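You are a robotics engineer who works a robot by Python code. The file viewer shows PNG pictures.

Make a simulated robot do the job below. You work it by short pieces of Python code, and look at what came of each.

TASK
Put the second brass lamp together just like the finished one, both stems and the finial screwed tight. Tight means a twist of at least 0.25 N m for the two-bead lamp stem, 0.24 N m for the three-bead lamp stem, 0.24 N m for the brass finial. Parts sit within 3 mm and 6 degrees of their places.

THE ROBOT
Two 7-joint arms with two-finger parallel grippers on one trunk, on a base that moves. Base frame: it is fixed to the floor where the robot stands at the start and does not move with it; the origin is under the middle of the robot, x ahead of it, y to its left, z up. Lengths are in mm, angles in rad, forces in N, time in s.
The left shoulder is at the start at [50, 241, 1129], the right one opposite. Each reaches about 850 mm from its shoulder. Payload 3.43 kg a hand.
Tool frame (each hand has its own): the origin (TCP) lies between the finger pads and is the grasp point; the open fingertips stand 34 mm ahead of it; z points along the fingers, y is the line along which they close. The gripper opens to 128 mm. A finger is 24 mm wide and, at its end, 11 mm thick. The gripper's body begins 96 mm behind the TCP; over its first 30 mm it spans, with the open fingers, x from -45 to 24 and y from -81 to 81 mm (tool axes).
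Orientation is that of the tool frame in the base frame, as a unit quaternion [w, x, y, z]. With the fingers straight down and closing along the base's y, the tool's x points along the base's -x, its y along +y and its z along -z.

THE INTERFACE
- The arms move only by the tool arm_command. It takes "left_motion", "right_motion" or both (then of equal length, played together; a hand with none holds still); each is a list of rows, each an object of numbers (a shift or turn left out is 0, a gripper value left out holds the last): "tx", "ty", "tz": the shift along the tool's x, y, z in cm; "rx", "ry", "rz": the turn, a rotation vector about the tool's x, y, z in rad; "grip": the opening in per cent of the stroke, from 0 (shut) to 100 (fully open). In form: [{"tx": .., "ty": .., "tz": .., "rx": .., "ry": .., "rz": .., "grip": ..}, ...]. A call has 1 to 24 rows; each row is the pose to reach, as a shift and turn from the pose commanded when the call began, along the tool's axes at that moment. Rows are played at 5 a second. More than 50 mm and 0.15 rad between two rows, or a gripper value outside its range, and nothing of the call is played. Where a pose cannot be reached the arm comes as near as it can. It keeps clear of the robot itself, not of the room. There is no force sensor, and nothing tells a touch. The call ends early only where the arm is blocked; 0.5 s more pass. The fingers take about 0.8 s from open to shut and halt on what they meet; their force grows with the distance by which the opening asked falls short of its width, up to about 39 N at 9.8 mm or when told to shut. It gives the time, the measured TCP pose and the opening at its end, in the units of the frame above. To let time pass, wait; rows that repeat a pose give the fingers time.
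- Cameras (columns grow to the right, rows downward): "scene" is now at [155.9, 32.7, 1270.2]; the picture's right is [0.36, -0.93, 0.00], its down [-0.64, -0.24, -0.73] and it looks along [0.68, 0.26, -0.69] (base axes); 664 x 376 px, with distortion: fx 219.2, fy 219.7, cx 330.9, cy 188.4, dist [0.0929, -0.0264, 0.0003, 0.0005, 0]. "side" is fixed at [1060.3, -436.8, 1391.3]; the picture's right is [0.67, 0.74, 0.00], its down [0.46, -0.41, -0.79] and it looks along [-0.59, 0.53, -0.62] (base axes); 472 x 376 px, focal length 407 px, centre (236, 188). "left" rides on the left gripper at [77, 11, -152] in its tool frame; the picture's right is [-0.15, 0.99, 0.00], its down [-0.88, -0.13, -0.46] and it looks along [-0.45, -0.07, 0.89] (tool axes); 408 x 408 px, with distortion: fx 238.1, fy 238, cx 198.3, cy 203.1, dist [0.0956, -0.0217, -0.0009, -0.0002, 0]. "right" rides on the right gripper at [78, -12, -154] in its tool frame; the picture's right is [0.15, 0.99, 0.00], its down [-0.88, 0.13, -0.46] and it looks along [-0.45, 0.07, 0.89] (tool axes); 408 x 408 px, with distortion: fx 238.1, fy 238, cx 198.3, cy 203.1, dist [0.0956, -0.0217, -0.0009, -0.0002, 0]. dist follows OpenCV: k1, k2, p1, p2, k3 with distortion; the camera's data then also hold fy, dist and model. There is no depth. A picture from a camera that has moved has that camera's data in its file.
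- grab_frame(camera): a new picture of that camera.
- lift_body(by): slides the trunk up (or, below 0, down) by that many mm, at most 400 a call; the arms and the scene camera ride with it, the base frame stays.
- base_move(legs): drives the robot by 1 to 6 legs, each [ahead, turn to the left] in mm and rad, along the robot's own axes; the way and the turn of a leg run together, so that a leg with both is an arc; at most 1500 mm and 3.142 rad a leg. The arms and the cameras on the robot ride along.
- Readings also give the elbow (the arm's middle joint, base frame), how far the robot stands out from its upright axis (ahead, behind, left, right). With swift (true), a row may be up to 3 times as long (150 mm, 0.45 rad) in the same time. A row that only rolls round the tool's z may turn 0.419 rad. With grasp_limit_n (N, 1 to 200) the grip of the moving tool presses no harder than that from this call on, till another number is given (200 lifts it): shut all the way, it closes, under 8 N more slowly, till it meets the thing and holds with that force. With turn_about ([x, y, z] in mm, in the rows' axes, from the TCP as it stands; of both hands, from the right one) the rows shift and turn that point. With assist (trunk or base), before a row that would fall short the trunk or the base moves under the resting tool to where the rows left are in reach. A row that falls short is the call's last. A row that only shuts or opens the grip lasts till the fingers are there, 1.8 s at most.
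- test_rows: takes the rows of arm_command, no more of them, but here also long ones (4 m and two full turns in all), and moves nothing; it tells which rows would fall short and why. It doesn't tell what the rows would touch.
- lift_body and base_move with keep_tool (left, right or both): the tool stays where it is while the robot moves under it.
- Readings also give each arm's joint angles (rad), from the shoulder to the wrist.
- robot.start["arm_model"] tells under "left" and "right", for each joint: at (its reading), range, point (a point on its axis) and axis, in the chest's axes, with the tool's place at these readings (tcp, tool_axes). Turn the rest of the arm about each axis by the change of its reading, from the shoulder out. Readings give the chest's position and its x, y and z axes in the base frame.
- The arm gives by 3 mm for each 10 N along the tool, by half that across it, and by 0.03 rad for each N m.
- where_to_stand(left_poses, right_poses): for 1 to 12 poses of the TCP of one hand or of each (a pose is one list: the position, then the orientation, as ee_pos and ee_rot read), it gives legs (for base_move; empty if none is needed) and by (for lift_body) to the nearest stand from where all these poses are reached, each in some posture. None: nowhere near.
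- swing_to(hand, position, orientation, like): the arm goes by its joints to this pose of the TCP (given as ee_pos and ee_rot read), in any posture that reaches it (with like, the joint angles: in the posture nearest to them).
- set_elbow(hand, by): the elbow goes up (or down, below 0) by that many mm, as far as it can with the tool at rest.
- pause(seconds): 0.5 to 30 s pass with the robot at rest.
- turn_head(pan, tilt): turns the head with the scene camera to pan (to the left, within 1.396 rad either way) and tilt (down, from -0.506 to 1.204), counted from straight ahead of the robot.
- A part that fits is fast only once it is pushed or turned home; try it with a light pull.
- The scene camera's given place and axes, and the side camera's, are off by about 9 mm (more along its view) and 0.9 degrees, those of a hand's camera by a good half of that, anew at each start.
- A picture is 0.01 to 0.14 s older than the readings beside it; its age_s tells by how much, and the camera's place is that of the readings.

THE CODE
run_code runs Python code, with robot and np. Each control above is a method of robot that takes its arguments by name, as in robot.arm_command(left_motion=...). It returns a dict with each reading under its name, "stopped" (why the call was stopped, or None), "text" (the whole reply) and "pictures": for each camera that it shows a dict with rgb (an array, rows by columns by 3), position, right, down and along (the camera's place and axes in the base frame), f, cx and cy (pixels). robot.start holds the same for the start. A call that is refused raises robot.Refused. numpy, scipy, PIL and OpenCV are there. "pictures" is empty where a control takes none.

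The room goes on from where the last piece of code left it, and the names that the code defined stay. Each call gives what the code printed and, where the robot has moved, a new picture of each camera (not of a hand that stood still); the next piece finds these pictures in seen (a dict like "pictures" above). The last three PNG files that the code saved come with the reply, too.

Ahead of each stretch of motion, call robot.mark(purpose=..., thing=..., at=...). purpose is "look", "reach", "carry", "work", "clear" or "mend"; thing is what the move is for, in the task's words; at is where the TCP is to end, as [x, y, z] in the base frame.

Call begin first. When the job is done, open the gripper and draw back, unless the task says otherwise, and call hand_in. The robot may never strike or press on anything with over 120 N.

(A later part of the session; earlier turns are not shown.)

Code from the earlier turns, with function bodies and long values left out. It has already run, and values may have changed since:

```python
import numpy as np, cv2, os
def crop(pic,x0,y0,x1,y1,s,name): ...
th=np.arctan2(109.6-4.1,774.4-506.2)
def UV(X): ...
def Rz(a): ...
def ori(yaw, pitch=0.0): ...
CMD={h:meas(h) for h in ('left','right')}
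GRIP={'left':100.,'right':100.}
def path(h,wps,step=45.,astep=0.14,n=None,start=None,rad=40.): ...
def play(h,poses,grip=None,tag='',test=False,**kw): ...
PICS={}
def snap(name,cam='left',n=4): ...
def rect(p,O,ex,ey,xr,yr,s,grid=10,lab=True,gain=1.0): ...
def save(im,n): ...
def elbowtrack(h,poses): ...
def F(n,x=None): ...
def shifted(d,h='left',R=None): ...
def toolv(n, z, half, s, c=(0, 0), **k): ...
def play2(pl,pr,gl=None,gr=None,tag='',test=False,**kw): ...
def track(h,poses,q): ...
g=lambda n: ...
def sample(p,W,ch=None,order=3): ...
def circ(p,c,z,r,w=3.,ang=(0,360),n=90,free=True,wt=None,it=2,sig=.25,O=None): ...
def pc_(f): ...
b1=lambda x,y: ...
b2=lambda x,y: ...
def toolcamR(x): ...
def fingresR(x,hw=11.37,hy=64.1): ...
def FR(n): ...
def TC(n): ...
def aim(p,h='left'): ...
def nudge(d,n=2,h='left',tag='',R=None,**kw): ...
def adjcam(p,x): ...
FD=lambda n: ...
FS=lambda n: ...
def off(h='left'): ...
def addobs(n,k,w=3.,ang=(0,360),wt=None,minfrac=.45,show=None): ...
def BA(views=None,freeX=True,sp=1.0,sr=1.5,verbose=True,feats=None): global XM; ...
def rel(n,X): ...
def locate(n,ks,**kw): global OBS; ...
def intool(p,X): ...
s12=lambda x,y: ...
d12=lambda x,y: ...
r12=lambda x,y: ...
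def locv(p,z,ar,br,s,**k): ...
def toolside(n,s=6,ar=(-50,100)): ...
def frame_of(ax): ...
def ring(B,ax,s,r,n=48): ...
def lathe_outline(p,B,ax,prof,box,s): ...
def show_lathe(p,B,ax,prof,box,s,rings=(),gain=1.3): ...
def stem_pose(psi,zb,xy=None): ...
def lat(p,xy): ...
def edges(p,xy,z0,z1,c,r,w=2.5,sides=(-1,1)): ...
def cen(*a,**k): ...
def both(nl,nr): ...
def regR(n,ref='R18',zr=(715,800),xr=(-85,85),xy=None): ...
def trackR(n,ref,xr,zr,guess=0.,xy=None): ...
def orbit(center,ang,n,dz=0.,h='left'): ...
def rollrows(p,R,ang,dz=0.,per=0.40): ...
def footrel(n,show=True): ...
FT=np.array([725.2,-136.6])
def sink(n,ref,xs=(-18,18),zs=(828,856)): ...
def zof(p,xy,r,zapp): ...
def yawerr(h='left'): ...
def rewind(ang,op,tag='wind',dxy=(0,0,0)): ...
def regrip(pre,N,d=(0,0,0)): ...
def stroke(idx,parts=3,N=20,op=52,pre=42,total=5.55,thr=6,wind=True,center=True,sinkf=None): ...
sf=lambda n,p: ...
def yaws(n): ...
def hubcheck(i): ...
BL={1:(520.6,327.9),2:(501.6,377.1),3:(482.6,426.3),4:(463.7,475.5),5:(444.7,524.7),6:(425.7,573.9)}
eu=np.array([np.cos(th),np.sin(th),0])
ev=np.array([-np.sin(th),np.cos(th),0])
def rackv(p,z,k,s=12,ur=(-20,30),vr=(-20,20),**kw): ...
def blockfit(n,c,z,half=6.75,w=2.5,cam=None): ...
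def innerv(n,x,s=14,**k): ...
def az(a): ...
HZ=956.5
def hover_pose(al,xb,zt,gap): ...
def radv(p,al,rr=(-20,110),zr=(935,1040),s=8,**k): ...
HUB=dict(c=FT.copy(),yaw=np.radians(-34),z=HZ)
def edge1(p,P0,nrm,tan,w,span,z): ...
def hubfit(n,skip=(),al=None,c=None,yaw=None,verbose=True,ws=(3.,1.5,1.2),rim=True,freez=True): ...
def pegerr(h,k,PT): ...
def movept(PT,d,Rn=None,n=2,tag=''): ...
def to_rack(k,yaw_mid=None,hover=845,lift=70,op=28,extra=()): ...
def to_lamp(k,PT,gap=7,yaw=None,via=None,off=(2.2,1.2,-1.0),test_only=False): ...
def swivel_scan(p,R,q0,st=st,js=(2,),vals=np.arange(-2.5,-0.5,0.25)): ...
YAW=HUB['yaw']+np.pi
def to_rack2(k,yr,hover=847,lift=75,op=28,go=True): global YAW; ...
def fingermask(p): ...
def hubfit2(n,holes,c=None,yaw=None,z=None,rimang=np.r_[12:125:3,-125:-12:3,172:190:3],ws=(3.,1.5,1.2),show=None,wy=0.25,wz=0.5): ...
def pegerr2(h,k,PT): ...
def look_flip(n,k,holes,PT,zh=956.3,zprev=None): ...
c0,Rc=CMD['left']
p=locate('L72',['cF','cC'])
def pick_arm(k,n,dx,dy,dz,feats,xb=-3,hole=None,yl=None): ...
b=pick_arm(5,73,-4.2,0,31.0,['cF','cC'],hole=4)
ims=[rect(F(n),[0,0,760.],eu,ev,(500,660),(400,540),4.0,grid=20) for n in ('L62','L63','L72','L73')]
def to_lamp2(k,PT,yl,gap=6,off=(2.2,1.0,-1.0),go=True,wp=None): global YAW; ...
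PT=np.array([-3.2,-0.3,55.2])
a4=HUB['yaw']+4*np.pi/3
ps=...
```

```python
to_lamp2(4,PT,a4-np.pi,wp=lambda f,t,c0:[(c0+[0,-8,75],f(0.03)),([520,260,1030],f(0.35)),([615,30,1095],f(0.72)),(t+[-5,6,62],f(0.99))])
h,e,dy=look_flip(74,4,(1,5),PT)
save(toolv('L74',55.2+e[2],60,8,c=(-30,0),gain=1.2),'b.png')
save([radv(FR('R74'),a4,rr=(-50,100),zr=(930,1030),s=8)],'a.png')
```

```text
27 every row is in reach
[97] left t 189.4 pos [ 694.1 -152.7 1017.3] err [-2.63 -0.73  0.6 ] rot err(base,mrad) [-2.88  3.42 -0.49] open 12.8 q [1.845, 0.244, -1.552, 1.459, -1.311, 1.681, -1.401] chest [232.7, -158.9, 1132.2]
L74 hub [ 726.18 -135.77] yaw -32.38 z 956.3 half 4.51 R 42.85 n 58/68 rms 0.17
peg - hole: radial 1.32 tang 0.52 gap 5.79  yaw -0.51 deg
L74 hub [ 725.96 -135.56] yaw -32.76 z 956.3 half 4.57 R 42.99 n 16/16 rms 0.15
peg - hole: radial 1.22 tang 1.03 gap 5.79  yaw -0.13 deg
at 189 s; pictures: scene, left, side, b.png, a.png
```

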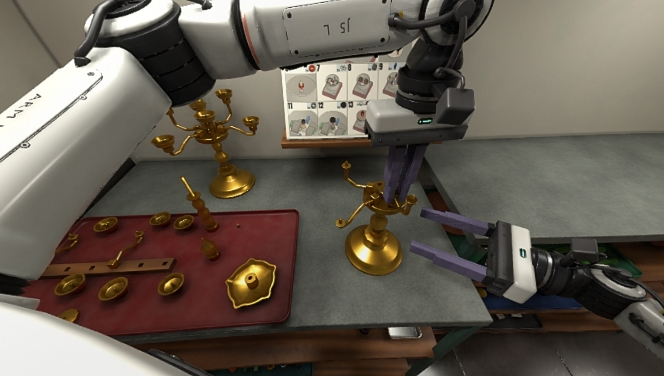

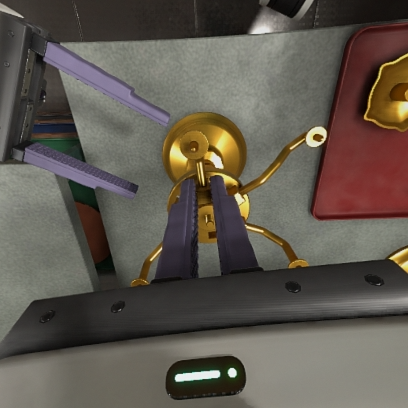

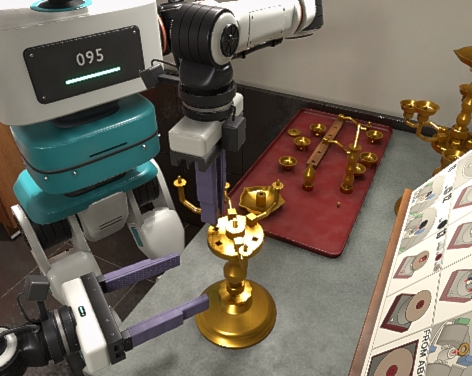

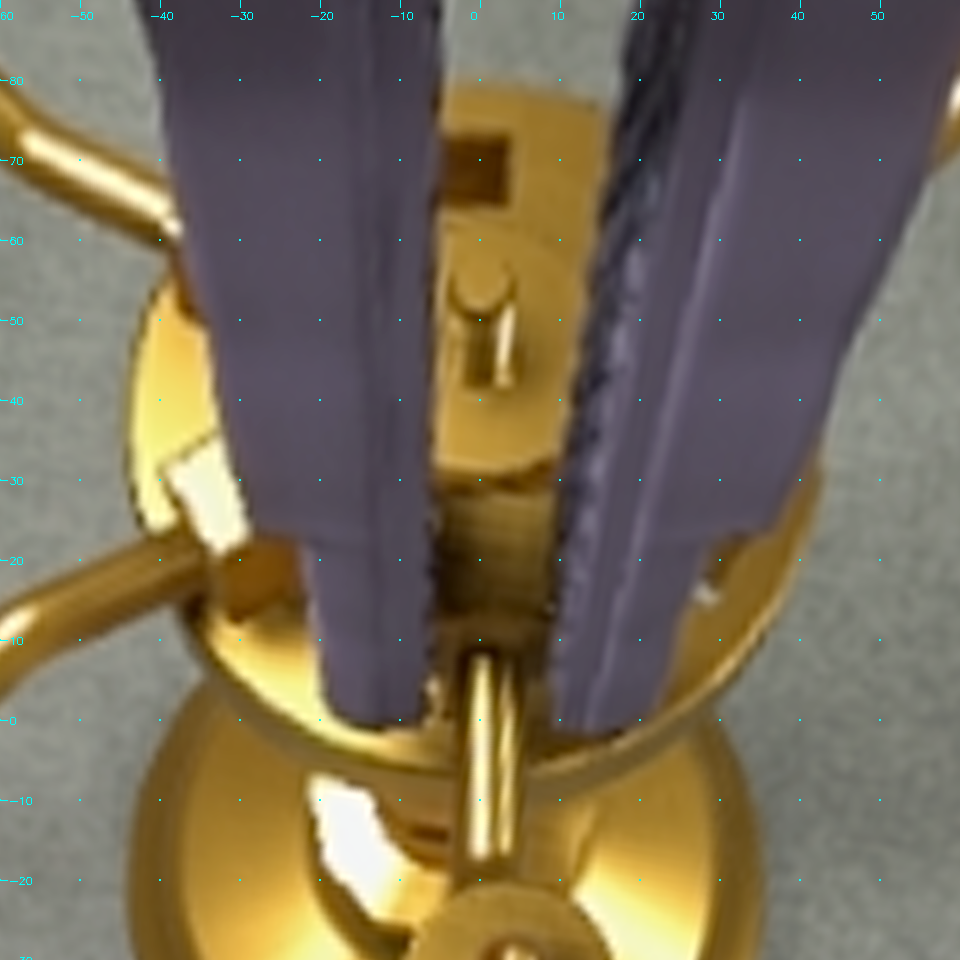

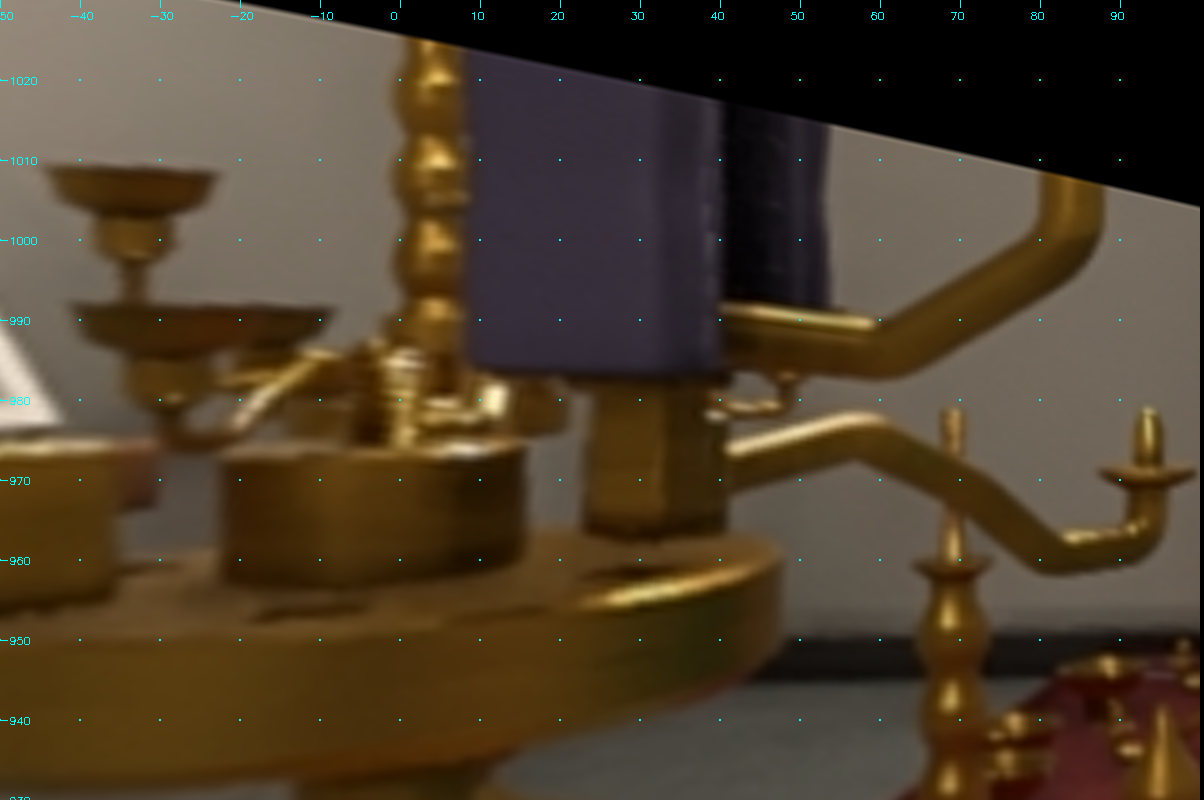

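```python
t_=az(a4+np.pi/2)
movept(PT,-1.3*az(a4)-0.6*t_+[0,0,-4.3],Rn=Rz(0.004)@CMD['left'][1],n=2,tag='align')
h,e,dy=look_flip(75,4,(1,5),PT)
save([radv(FR('R75'),a4,rr=(-50,100),zr=(930,1010),s=8)],'a.png')
```

```text
[98] left t 190.3 pos [ 694.7 -151.7 1014.3] err [-2.92 -0.85  1.9 ] rot err(base,mrad) [-2.89  3.42 -4.49] open 12.8 q [1.84, 0.251, -1.557, 1.468, -1.316, 1.676, -1.401] chest [232.6, -158.9, 1132.2]
L75 hub [ 727.07 -136.26] yaw -32.65 z 956.3 half 4.56 R 43.10 n 65/67 rms 0.20
peg - hole: radial 0.85 tang -0.76 gap 2.79  yaw -0.27 deg
L75 hub [ 727.32 -136.7 ] yaw -31.70 z 956.3 half 4.48 R 43.02 n 21/21 rms 0.21
peg - hole: radial 0.84 tang -1.82 gap 2.79  yaw -1.22 deg
at 190 s; pictures: scene, left, side, a.png
```

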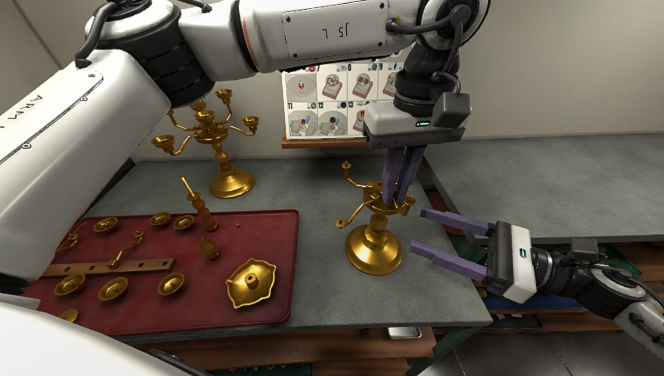

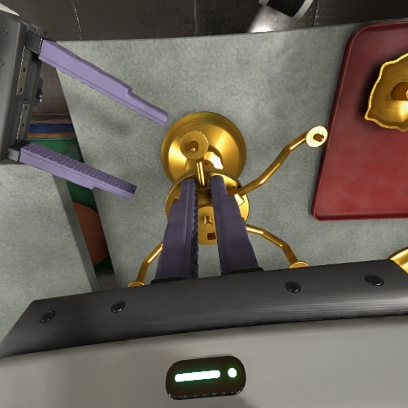

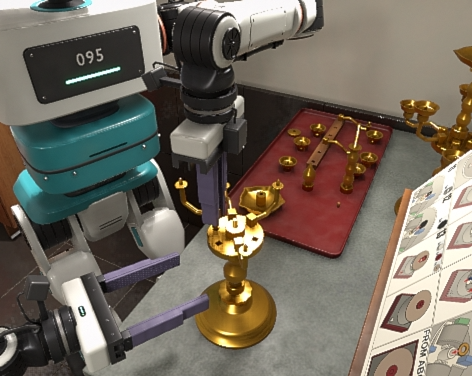

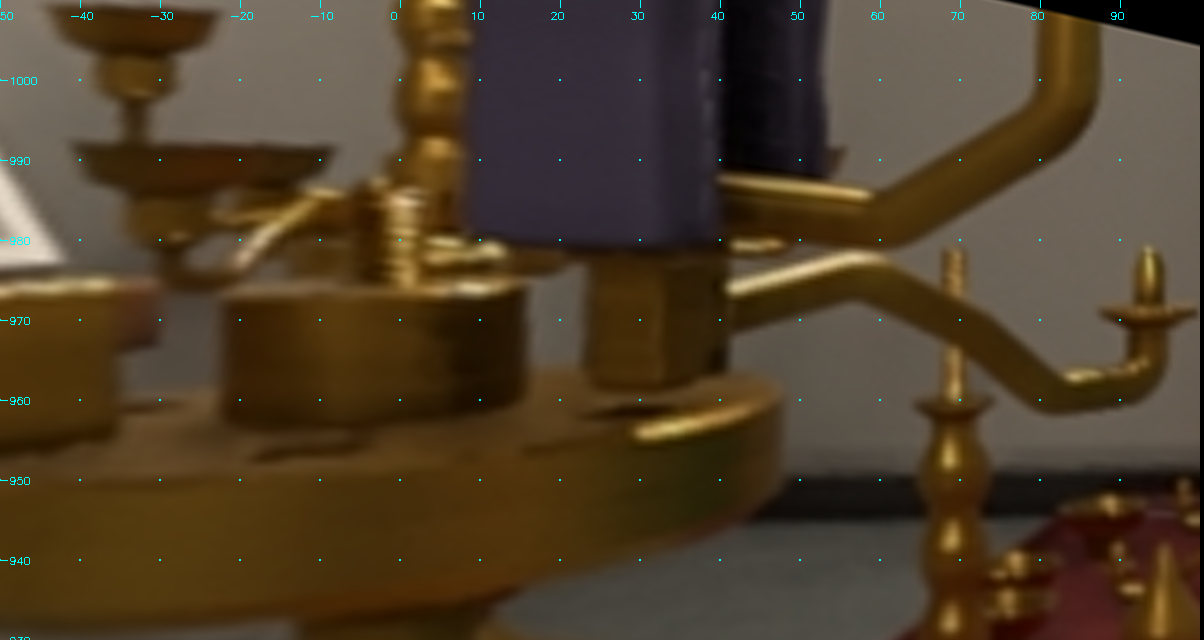

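```python
movept(PT,-0.9*az(a4)+0.7*t_+[0,0,-2.2],n=1,tag='align')
h,e,dy=look_flip(76,4,(1,5),PT)
save([radv(FR('R76'),a4,rr=(-50,100),zr=(930,1010),s=8)],'a.png')
save(toolv('L76',55.2+e[2],60,8,c=(-30,0),gain=1.2),'b.png')
```

```text
[99] left t 190.9 pos [ 696.8 -152.5 1011.3] err [-1.94 -1.43  1.1 ] rot err(base,mrad) [-2.89  3.42 -4.49] open 12.8 q [1.836, 0.246, -1.559, 1.463, -1.319, 1.672, -1.403] chest [232.7, -158.9, 1132.2]
L76 hub [ 727.84 -135.86] yaw -32.45 z 956.3 half 4.54 R 42.87 n 62/68 rms 0.23
peg - hole: radial 0.24 tang 0.79 gap -0.21  yaw -0.46 deg
L76 hub [ 727.66 -135.52] yaw -33.00 z 956.3 half 4.57 R 42.97 n 15/15 rms 0.14
peg - hole: radial 0.22 tang 1.49 gap -0.21  yaw 0.09 deg
at 191 s; pictures: scene, side, a.png, b.png
```

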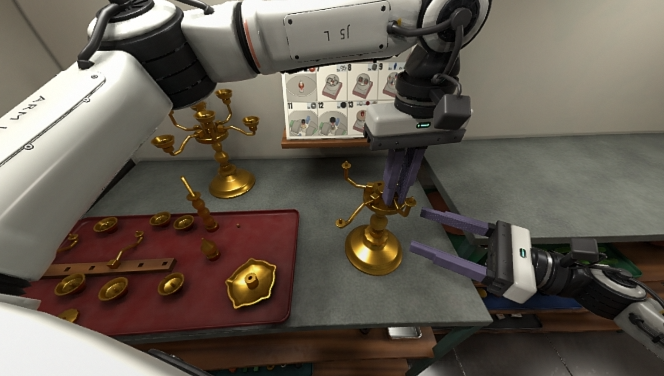

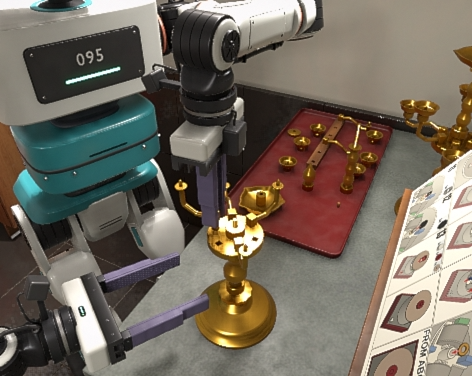

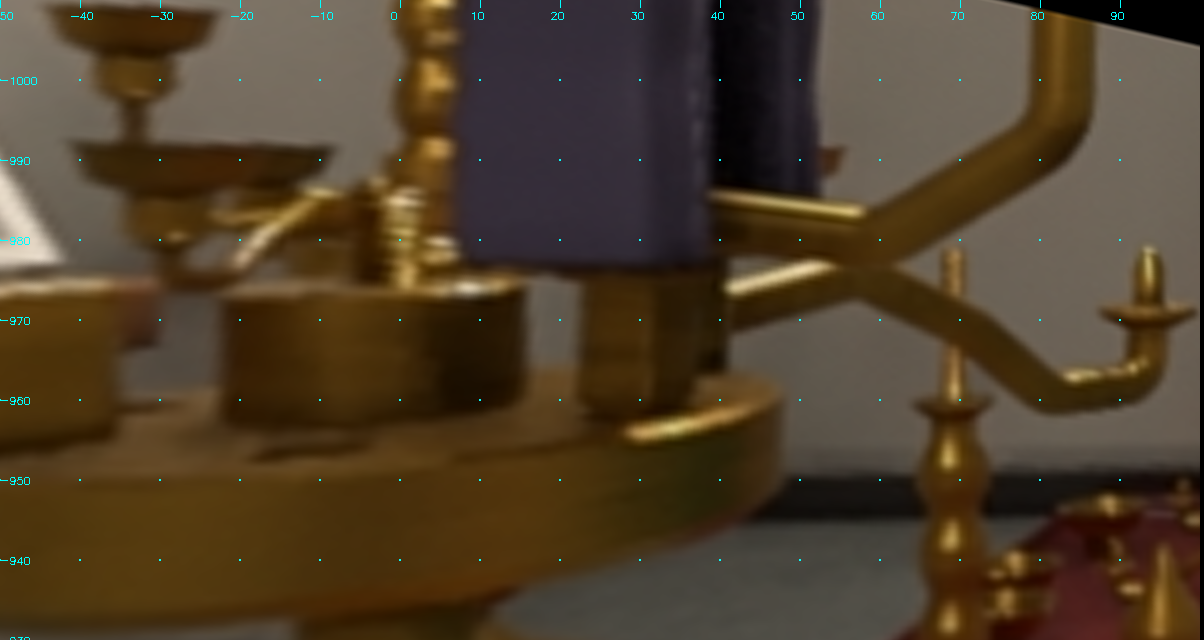

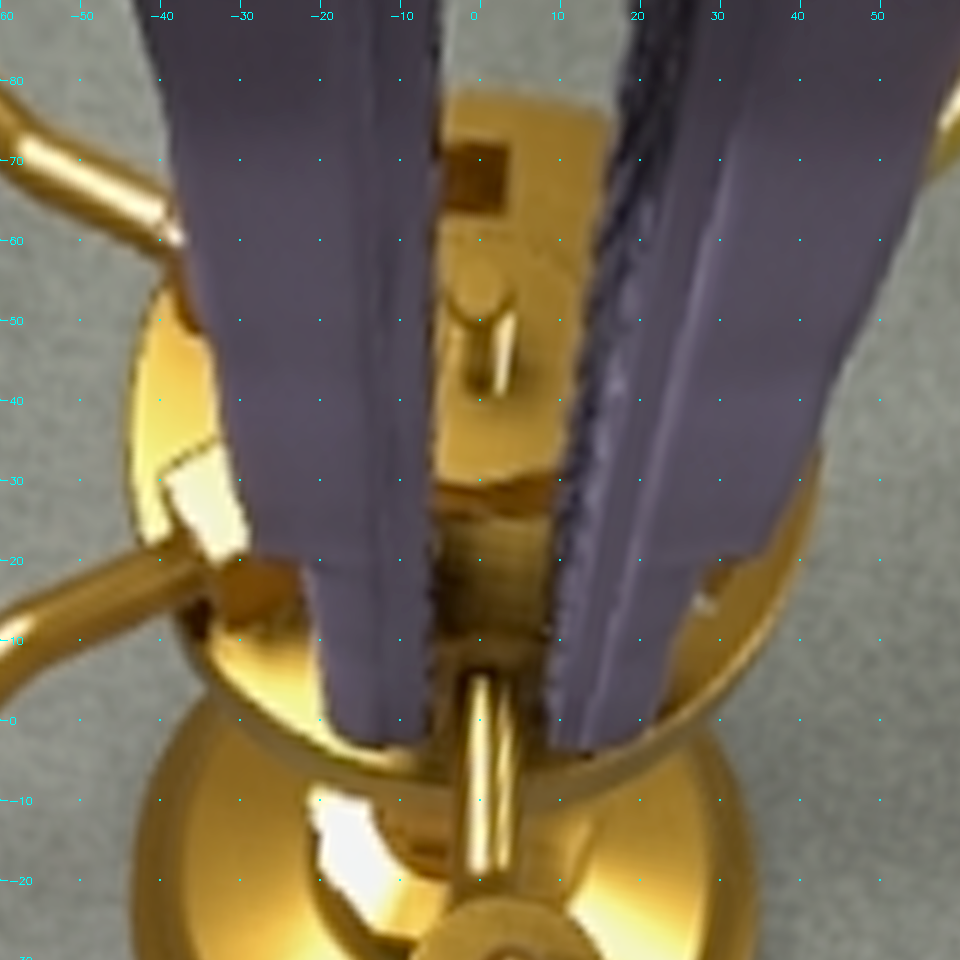

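```python
c0,Rc=CMD['left']; d=-0.3*az(a4)-0.35*t_
play('left',[(c0+d+[0,0,-0.5],Rc),(c0+d+[0,0,-3],Rc),(c0+d+[0,0,-6.5],Rc)],tag='enter')
h,e,dy=look_flip(77,4,(1,5),PT)
save([radv(FR('R77'),a4,rr=(-50,100),zr=(930,1010),s=8)],'a.png')
```

```text
[100] left t 191.9 pos [ 695.8 -151.9 1006.3] err [-3.04 -1.28  2.6 ] rot err(base,mrad) [-3.36  5.36 -4.49] open 12.8 q [1.824, 0.25, -1.564, 1.464, -1.326, 1.663, -1.407] chest [232.4, -159.0, 1132.2]
L77 hub [ 726.57 -136.04] yaw -31.95 z 956.3 half 4.60 R 43.16 n 56/62 rms 0.21
peg - hole: radial -0.18 tang -0.11 gap -5.22  yaw -0.94 deg
L77 hub [ 726.47 -136.06] yaw -32.03 z 956.3 half 4.59 R 43.34 n 15/15 rms 0.15
peg - hole: radial -0.28 tang -0.04 gap -5.22  yaw -0.87 deg
at 192 s; pictures: scene, left, side, a.png
```

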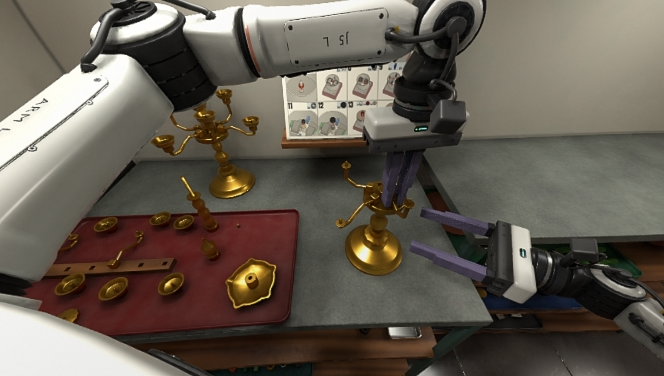

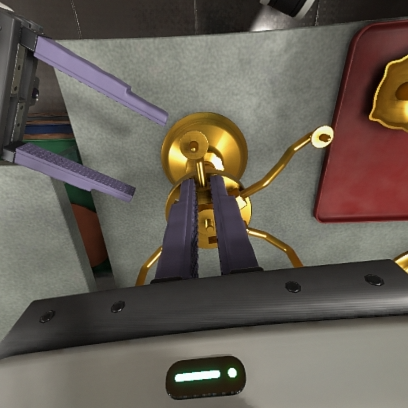

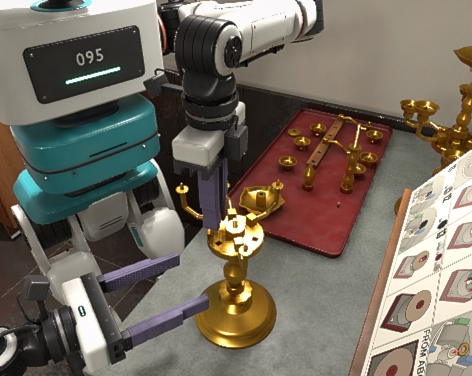

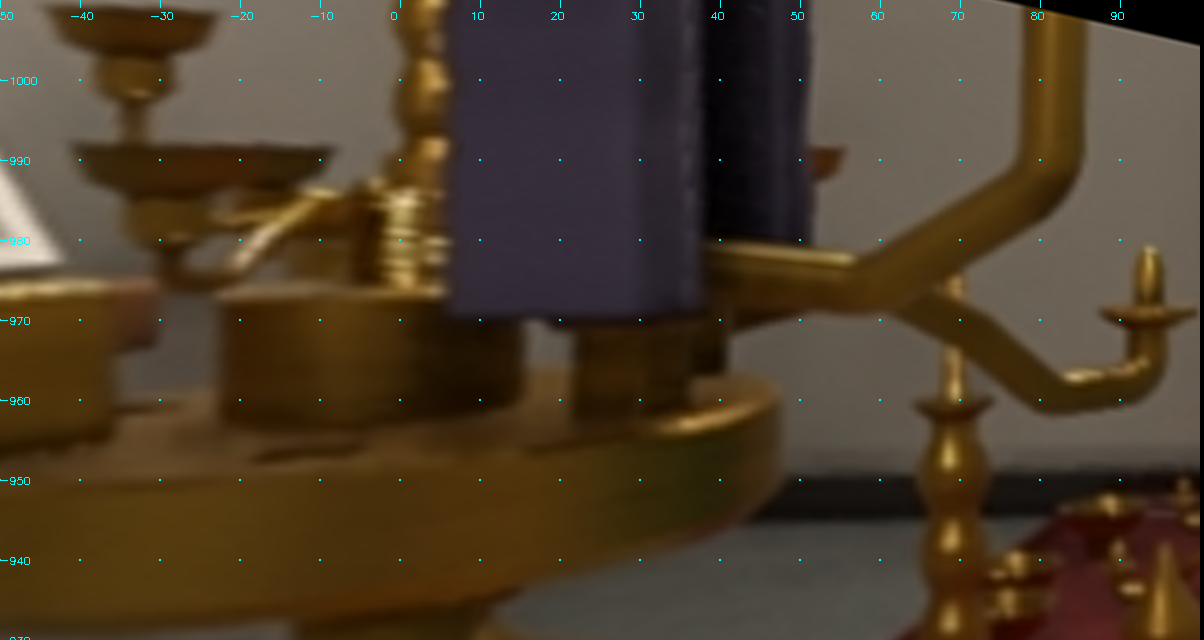

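```python
c0,Rc=CMD['left']; d=0.3*az(a4)
play('left',[(c0+d+[0,0,-4],Rc),(c0+d+[0,0,-8.5],Rc),(c0+d+[0,0,-11],Rc),(c0+d+[0,0,-12.2],Rc)],tag='seat')
h,e,dy=look_flip(78,4,(1,5),PT)
save([radv(FR('R78'),a4,rr=(-50,100),zr=(930,1010),s=8)],'a.png')
```

```text
[101] left t 192.8 pos [ 696.4 -151.3  995.8] err [-2.18 -0.54  4.3 ] rot err(base,mrad) [-6.77  2.47 -0.61] open 12.8 q [1.808, 0.255, -1.573, 1.482, -1.344, 1.646, -1.398] chest [232.3, -158.9, 1132.3]
L78 hub [ 727.32 -135.77] yaw -32.10 z 956.3 half 4.64 R 43.09 n 57/60 rms 0.22
peg - hole: radial -0.39 tang -0.27 gap -15.71  yaw -0.71 deg
L78 hub [ 727.17 -135.42] yaw -32.75 z 956.3 half 4.64 R 43.03 n 14/14 rms 0.17
peg - hole: radial -0.35 tang 0.46 gap -15.71  yaw -0.06 deg
at 193 s; pictures: scene, left, side, a.png
```

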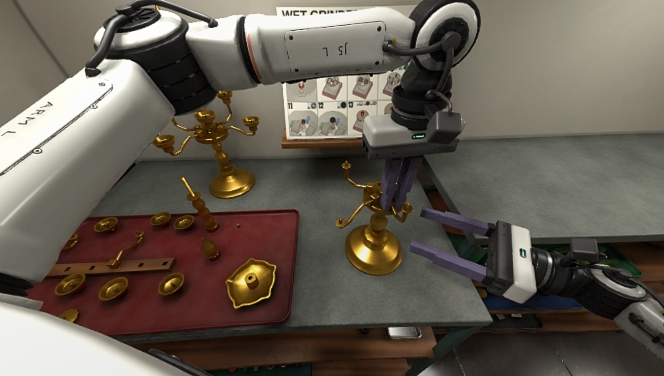

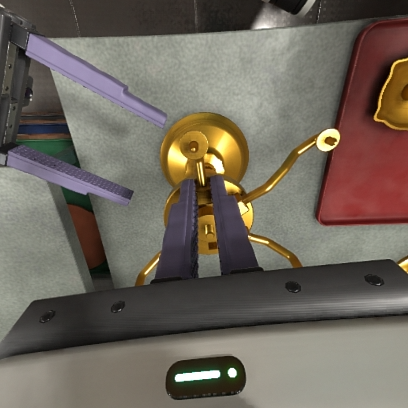

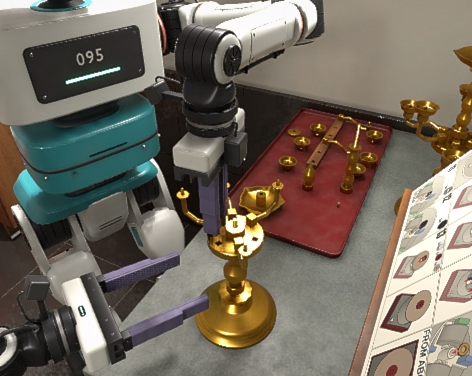

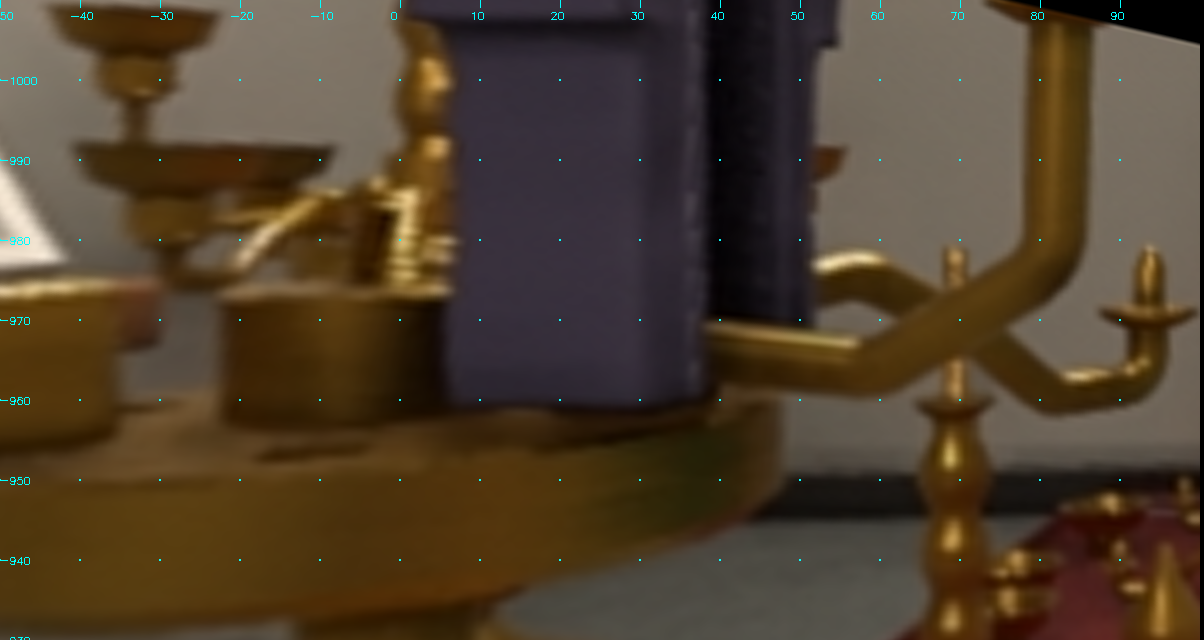

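```python
def to_rack2(k,yr,hover=847,lift=80,op=28,go=True,off=(-2.0,-0.8,0),via=(630,30,1085)):
    global YAW
    c0,Rc=CMD['left']; y0=YAW
    hov=np.r_[BL[k],hover]+3*eu+np.array(off)
    f=lambda s: ori(y0+(yr-y0)*s)
    ps=path('left',[(c0+[0,0,lift],ori(y0)),(via,f(0.35)),([530,250,990.],f(0.72)),(hov+[8,-25,65],f(1)),(hov,f(1))],rad=30,astep=0.148)
    r=play('left',ps+[(hov-[0,0,32],f(1))],test=True); assert 'every row' in r['text']
    if not go: return ps
    robot.mark(purpose='reach',thing='lamp arm',at=list(np.r_[BL[k],816]+3*eu))
    g0=GRIP['left']*1.28
    play('left',ps,grip=[g0]*3+[op]*(len(ps)-3),tag='over arm%d'%k); YAW=yr
def release(op=20):
    robot.mark(purpose='clear',thing='lamp arm',at=list(CMD['left'][0]+[0,0,80]))
    c0,Rc=CMD['left']
    play('left',[(c0+[0,0,2],Rc),(c0+[0,0,3.5],Rc)],grip=[op,op],tag='release')
ps=to_rack2(6,th+np.pi,go=False,lift=85)
for p_,R_ in ps[-7:]: print(np.round(UV(p_)),'body v max',max(UV(p_+R_@[x,y,-110])[1] for x in (-45,24) for y in (-81,81)).round())
release()
to_rack2(6,th+np.pi,lift=85,op=26)
snap('L79'); snap('R79','right'); snap('S79','scene')
save([radv(FR('R79'),np.radians(170),rr=(-100,125),zr=(930,1030),s=6)],'a.png')
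p=locate('L79',['cF']); b=intool(p,[*BL[6],794.5]); print(b); print(blockfit('L79',b[:2],b[2]))
save(toolv('L79',b[2],30,10),'b.png')
```

```text
28 every row is in reach
[595. 186. 953.] body v max 279.0
[598. 228. 942.] body v max 320.0
[600. 271. 932.] body v max 359.0
[603. 313. 921.] body v max 398.0
[606. 352. 903.] body v max 433.0
[607. 368. 863.] body v max 449.0
[607. 375. 847.] body v max 456.0
[102] left t 193.7 pos [ 696.1 -152.8  995.7] err [-2.48 -2.04  0.7 ] rot err(base,mrad) [-4.83  2.94 -0.61] open 20.0 q [1.81, 0.257, -1.573, 1.48, -1.342, 1.648, -1.4] chest [232.7, -158.9, 1132.1]
28 every row is in reach
[103] left t 200.0 pos [427.1 571.5 848.7] err [-0.88  0.26  1.7 ] rot err(base,mrad) [-2.71  3.56 -2.72] open 25.6 q [1.592, 1.958, -1.745, 1.279, -1.532, 1.424, -0.274] chest [234.0, -159.2, 1134.1]
L79 cF (558.43, 553.32) z 790.1 r 24.24 n 35/60 rms 0.09 
L79 adj [ 1.74  1.02 -1.24  0.23  0.13  0.26] tcp [428.84 572.52 847.46]
[-1.95  0.8  52.97]
{'x+': np.float64(4.79604012399953), 'x-': np.float64(-7.952648866346437), 'y+': np.float64(7.172751352369032), 'y-': np.float64(-6.244388249062806)}
at 200 s; pictures: scene, left, side, a.png, b.png
```

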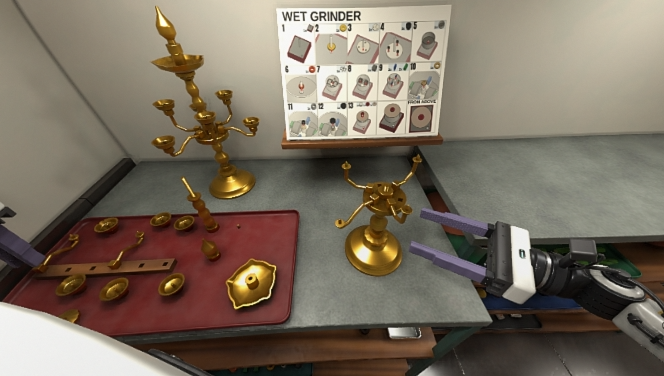

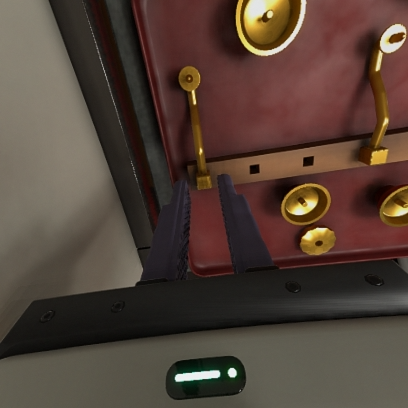

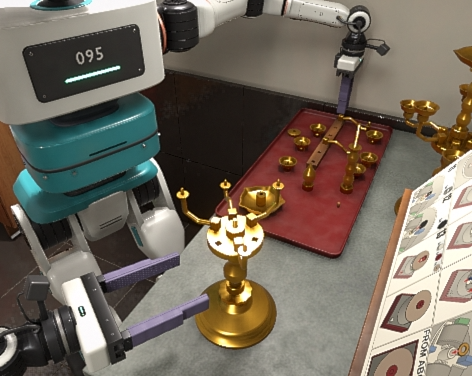

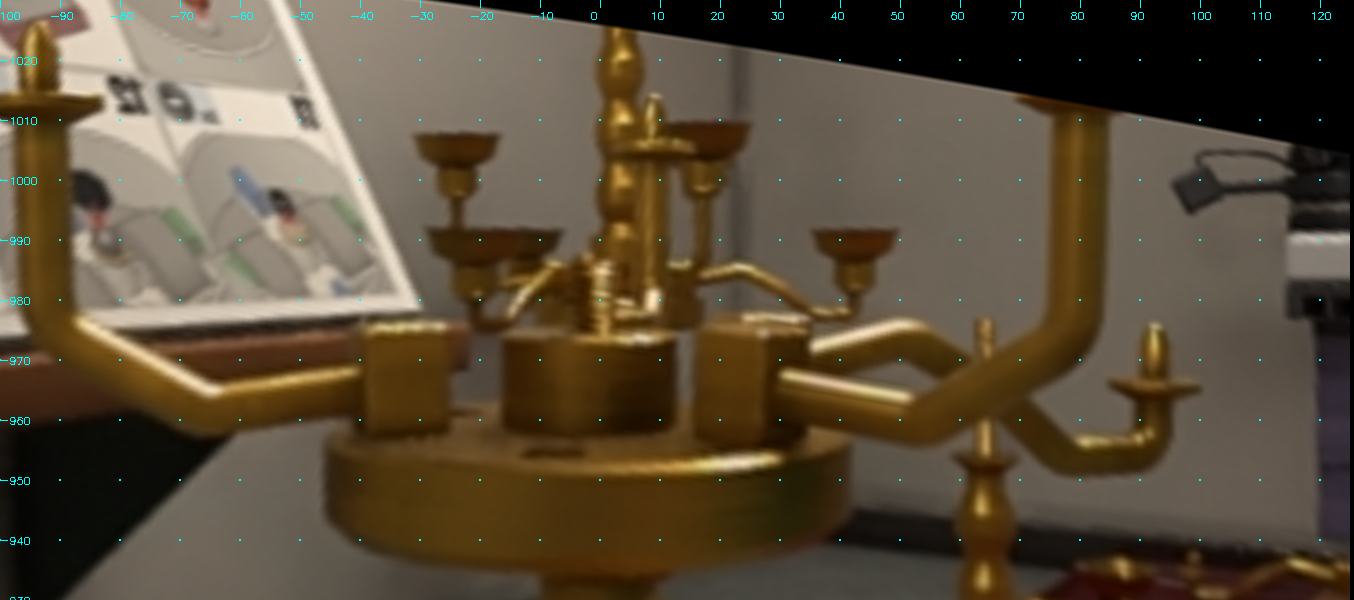

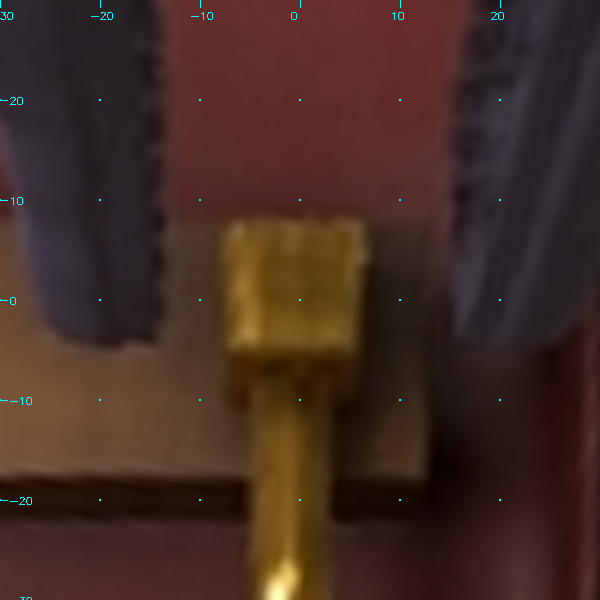

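```python
b=pick_arm(6,80,1.8,0.5,31.5,['cF'],xb=-3.2,hole=5)
crop(PICS['L80g'],130,30,270,230,4,'b.png');crop(PICS['L80l'],130,30,270,230,4,'c.png')
```

```text
[104] left t 201.0 pos [428.  569.9 815.9] err [-1.84 -1.53  0.4 ] rot err(base,mrad) [-2.71  3.56 -2.72] open 25.6 q [1.571, 1.939, -1.822, 1.267, -1.494, 1.333, -0.274] chest [233.4, -160.1, 1128.0]
L80 cF (557.10, 553.57) z 790.1 r 24.00 n 31/60 rms 0.09 
L80 adj [ 2.65  1.01  0.03  0.05 -0.1   0.27] tcp [430.65 570.91 815.93]
block [-3.17 -1.31 21.44] -2.8449984618770188 -1.0688106319090283
[105] left t 202.4 pos [428.6 571.1 815.8] err [-0.88 -1.23  0.3 ] rot err(base,mrad) [-2.71  3.56 -2.72] open 13.1 q [1.569, 1.939, -1.822, 1.264, -1.492, 1.333, -0.278] chest [233.4, -160.0, 1128.0]
L80g cF (558.21, 553.76) z 790.1 r 24.07 n 31/60 rms 0.08 
L80g adj [ 1.66  0.77 -0.28  0.09  0.    0.2 ] tcp [430.26 571.87 815.52]
[-3.14 -0.27 21.03] {'x+': np.float64(3.5165120861238637), 'x-': np.float64(-8.168826070523854), 'y+': np.float64(6.81821384775429), 'y-': np.float64(-7.146112511801911)}
[106] left t 204.0 pos [429.4 570.6 848.1] err [-0.08 -1.73  0.6 ] rot err(base,mrad) [-2.71  3.56 -2.72] open 13.1 q [1.545, 1.953, -1.705, 1.279, -1.515, 1.424, -0.271] chest [233.4, -160.0, 1128.0]
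{'x+': np.float64(3.4703445546502443), 'x-': np.float64(-8.282999713617444), 'y+': np.float64(6.303462824532788), 'y-': np.float64(-7.23211657127406)}
at 204 s; pictures: scene, left, side, a.png, b.png, c.png
```

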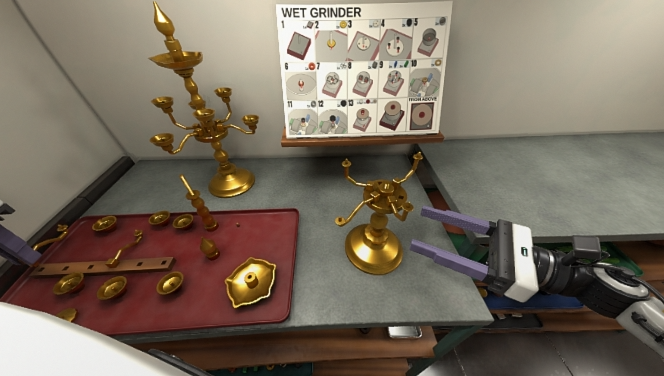

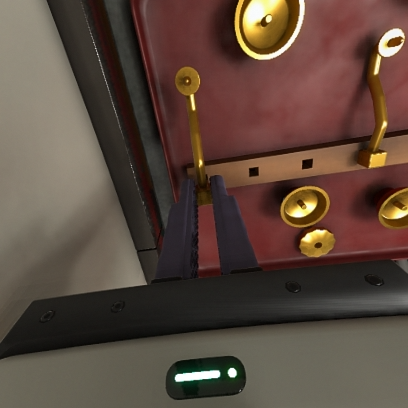

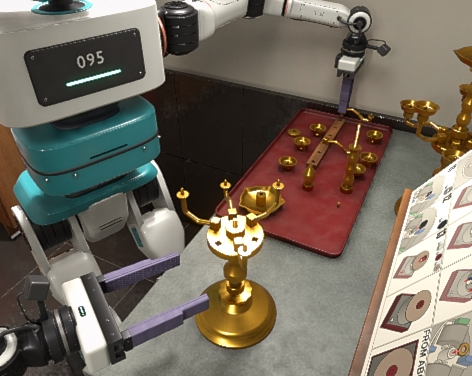

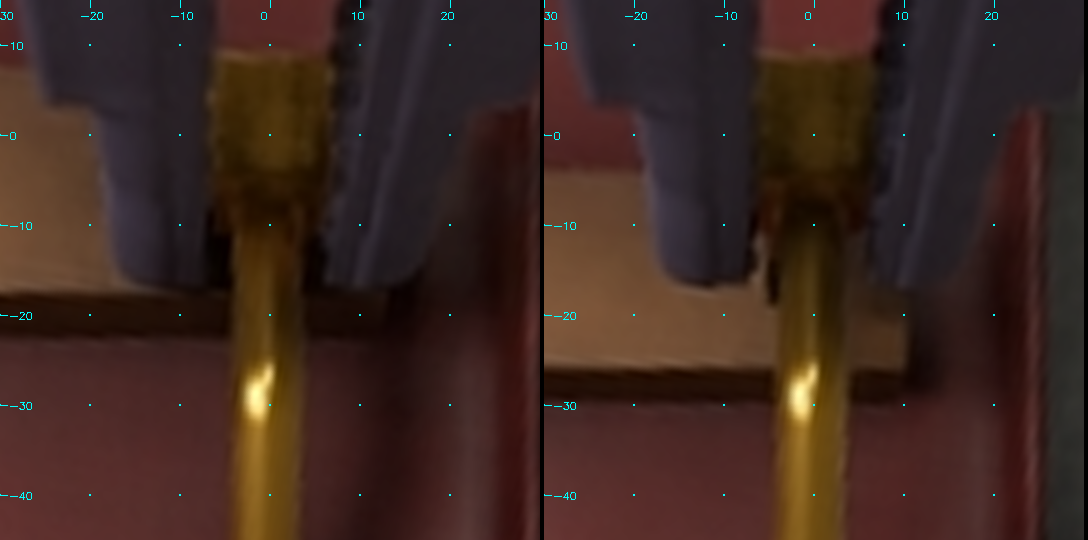

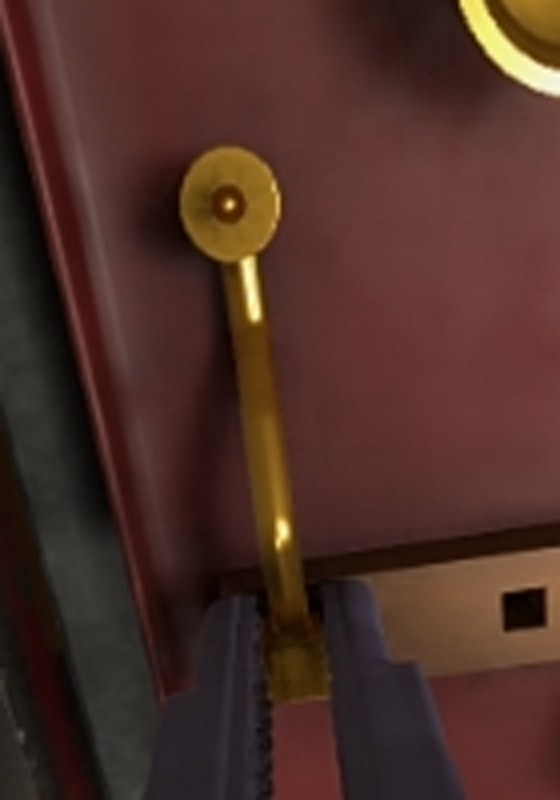

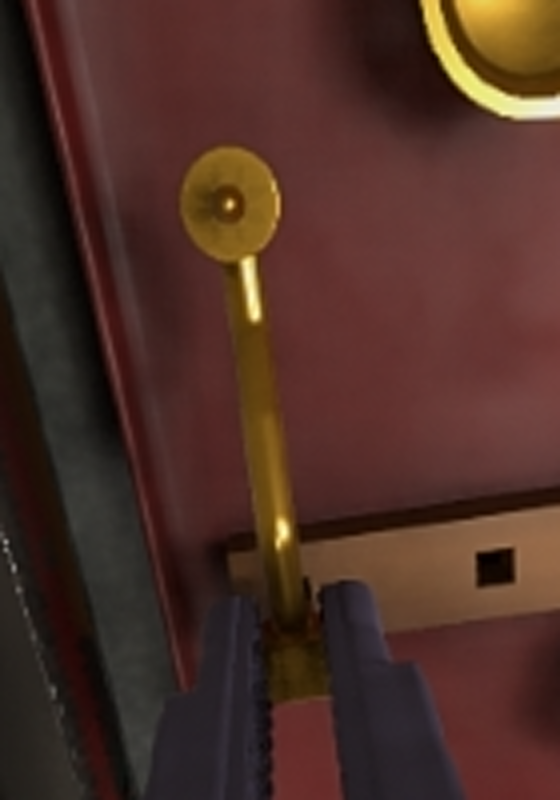

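```python
PT=np.array([-3.3,-0.3,54.7]); HUB['c']=np.array([726.4,-136.6]); HUB['yaw']=np.radians(-32.3)
a5=HUB['yaw']+5*np.pi/3
to_lamp2(5,PT,a5-np.pi,wp=lambda f,t,c0:[(c0+[6,-18,75],f(0.02)),([510,270,1035],f(0.38)),([620,30,1100],f(0.72)),(t+[-4,7,72],f(0.99))])
h,e,dy=look_flip(81,5,(),PT)
save(toolv('L81',54.7+e[2],60,8,c=(-30,0),gain=1.2),'b.png')
save([radv(FR('R81'),np.radians(170),rr=(-60,60),zr=(930,1020),s=8)],'a.png')
```

```text
25 left hand would fall short: row 17, 18, 19, 20, 21, 22, 23, 24 (row 17: joint 2 at its end (1 is at the shoulder); short by 46.0 mm and 0.105 rad; another posture of the arm reaches the last pose; with assist the robot looks for a place from which the rows are in reach)
Traceback (most recent call last):
  File "code120", line 3, in <module>
    to_lamp2(5,PT,a5-np.pi,wp=lambda f,t,c0:[(c0+[6,-18,75],f(0.02)),([510,270,1035],f(0.38)),([620,30,1100],f(0.72)),(t+[-4,7,72],f(0.99))])
    ~~~~~~~~^^^^^^^^^^^^^^^^^^^^^^^^^^^^^^^^^^^^^^^^^^^^^^^^^^^^^^^^^^^^^^^^^^^^^^^^^^^^^^^^^^^^^^^^^^^^^^^^^^^^^^^^^^^^^^^^^^^^^^^^^^^^^^^^^
  File "code112", line 12, in to_lamp2
    r=play('left',ps+[(tgt-[0,0,26],R)],test=True); assert 'every row' in r['text']
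                                                           ^^^^^^^^^^^^^^^^^^^^^^^^
AssertionError
at 204 s; pictures: scene, side
```

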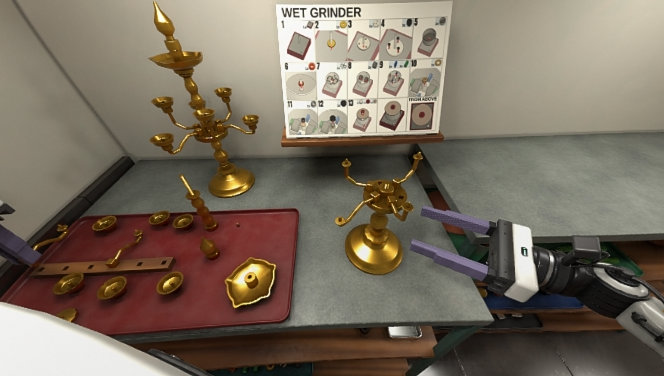

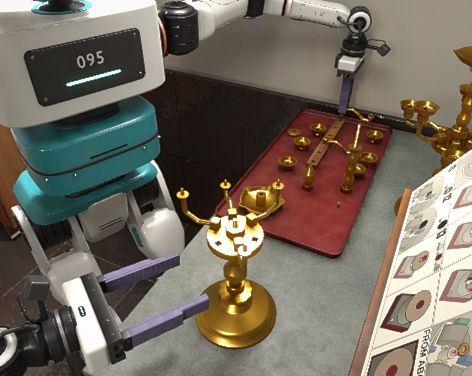

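```python
def mk(k,PT,yl,wp,gap=6,off=(2.2,1.0,-1.0)):
    al=HUB['yaw']+k*np.pi/3; c0,Rc=CMD['left']; y0=YAW; R=ori(yl)
    tgt=np.r_[HUB['c'],HZ+gap]+32*az(al)-R@PT+np.array(off)
    f=lambda s: ori(y0+(yl-y0)*s)
    return path('left',wp(f,tgt,c0)+[(tgt+[0,0,12],R)],rad=30,astep=0.148)+[(tgt+[0,0,4],R),(tgt,R)]
V={'a':lambda f,t,c0:[(c0+[6,-18,75],f(0.02)),([520,260,1030],f(0.35)),([615,30,1095],f(0.72)),(t+[-5,6,64],f(0.99))],
'b':lambda f,t,c0:[(c0+[6,-18,60],f(0.02)),([520,260,990],f(0.38)),([620,30,1060],f(0.72)),([665,-60,1088],f(0.85)),(t+[-4,7,66],f(0.99))],
'c':lambda f,t,c0:[(c0+[6,-18,75],f(0.02)),([550,260,1035],f(0.38)),([665,30,1092],f(0.72)),(t+[-2,7,68],f(0.99))],
'd':lambda f,t,c0:[(c0+[6,-18,40],f(0.02)),([500,300,940],f(0.38)),([600,80,1020],f(0.65)),([665,-40,1090],f(0.85)),(t+[-4,7,66],f(0.99))]}
for k_,w in V.items():
    ps=mk(5,PT,a5-np.pi,w); print(k_); play('left',ps,test=True)
elbowtrack('left',mk(5,PT,a5-np.pi,V['a'])[::2])
```

```text
a
24 left hand would fall short: row 18, 19, 20, 21, 22, 23, 24 (row 18: joint 2 at its end (1 is at the shoulder); short by 39.0 mm and 0.087 rad; another posture of the arm reaches the last pose; with assist the robot looks for a place from which the rows are in reach)
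b
24 every row is in reach
c
24 left hand would fall short: row 18, 19, 20, 21, 22, 23, 24 (row 18: joint 2 at its end (1 is at the shoulder); short by 45.0 mm and 0.105 rad; another posture of the arm reaches the last pose; with assist the robot looks for a place from which the rows are in reach)
d
24 every row is in reach
[432. 566. 873.] [ 1.54  1.97 -1.62  1.32 -1.54  1.5  -0.26] 0.0 elbow uv [ 323.  277. 1130.]
[446. 518. 936.] [ 1.53  2.02 -1.42  1.53 -1.56  1.69 -0.19] 0.0 elbow uv [ 309.  277. 1136.]
[469. 438. 965.] [ 1.55  2.02 -1.33  1.82 -1.51  1.79 -0.09] 0.0 elbow uv [ 306.  277. 1135.]
[492. 358. 994.] [ 1.58  1.94 -1.23  2.02 -1.42  1.89  0.04] 0.0 elbow uv [ 332.  276. 1134.]
[ 515.  278. 1023.] [ 1.5   1.76 -1.03  2.15 -1.29  1.96  0.2 ] 0.0 elbow uv [ 385.  266. 1141.]
[ 545.  199. 1047.] [ 2.42  1.46 -1.88  2.17 -1.18  1.96  0.29] 0.0 elbow uv [ 458.  232. 1163.]
[ 578.  120. 1070.] [ 2.35  1.16 -1.83  2.1  -1.07  1.81  0.22] 0.0 elbow uv [ 506.  179. 1224.]
[ 611.   41. 1092.] [ 2.29  0.86 -1.77  1.94 -1.01  1.74  0.09] 0.0 elbow uv [ 541.  106. 1267.]
[ 652.  -37. 1090.] [ 2.19  0.59 -1.73  1.73 -1.04  1.68 -0.08] 0.0 elbow uv [ 565.   23. 1282.]
[ 694. -114. 1084.] [ 2.11  0.32 -1.71  1.43 -1.07  1.68 -0.31] 0.0 elbow uv [ 570.  -65. 1279.]
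[ 725. -169. 1046.] [ 2.01  0.13 -1.73  1.22 -1.13  1.63 -0.5 ] 0.0 elbow uv [ 568. -127. 1256.]
[ 727. -171. 1020.] [ 1.97  0.13 -1.75  1.25 -1.16  1.58 -0.49] 0.0 elbow uv [ 572. -128. 1245.]
at 204 s; pictures: scene, side
```

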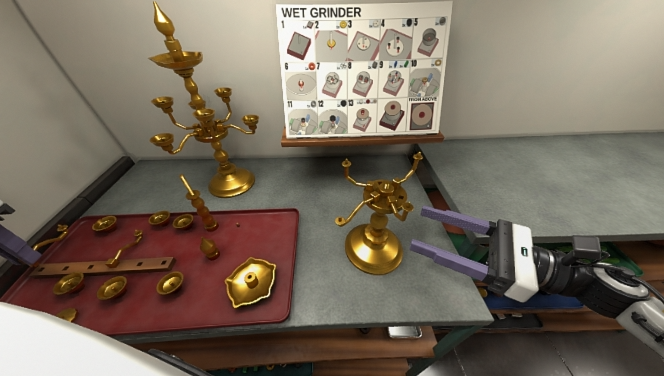

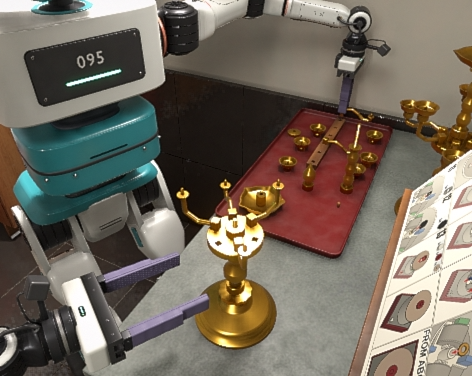

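```python
to_lamp2(5,PT,a5-np.pi,wp=V['d'])
snap('L81'); snap('R81','right'); snap('S81','scene')
save(toolv('L81',61,60,8,c=(-30,0),gain=1.2),'b.png')
save([radv(FR('R81'),np.radians(170),rr=(-60,60),zr=(930,1020),s=8)],'a.png')
p=F('L81'); c_=(p['tcp']+p['Rt']@PT-32*az(a5))[:2]
h=hubfit2('L81',(),c=c_,z=956.3,wz=30,show='c.png'); e,dy=pegerr2(h,5,PT)
```

```text
25 every row is in reach
[107] left t 209.2 pos [ 725.3 -172.2 1018.6] err [-1.58 -1.34  2.4 ] rot err(base,mrad) [-1.44 -1.39  0.54] open 13.1 q [1.869, 0.141, -1.6, 1.253, -1.292, 1.672, -0.454] chest [233.5, -160.1, 1127.7]
L81 hub [ 725.78 -135.8 ] yaw -32.30 z 956.3 half 4.57 R 42.96 n 44/53 rms 0.21
peg - hole: radial 1.23 tang 1.29 gap 7.59  yaw 0.05 deg
at 209 s; pictures: scene, left, side, b.png, a.png, c.png
```

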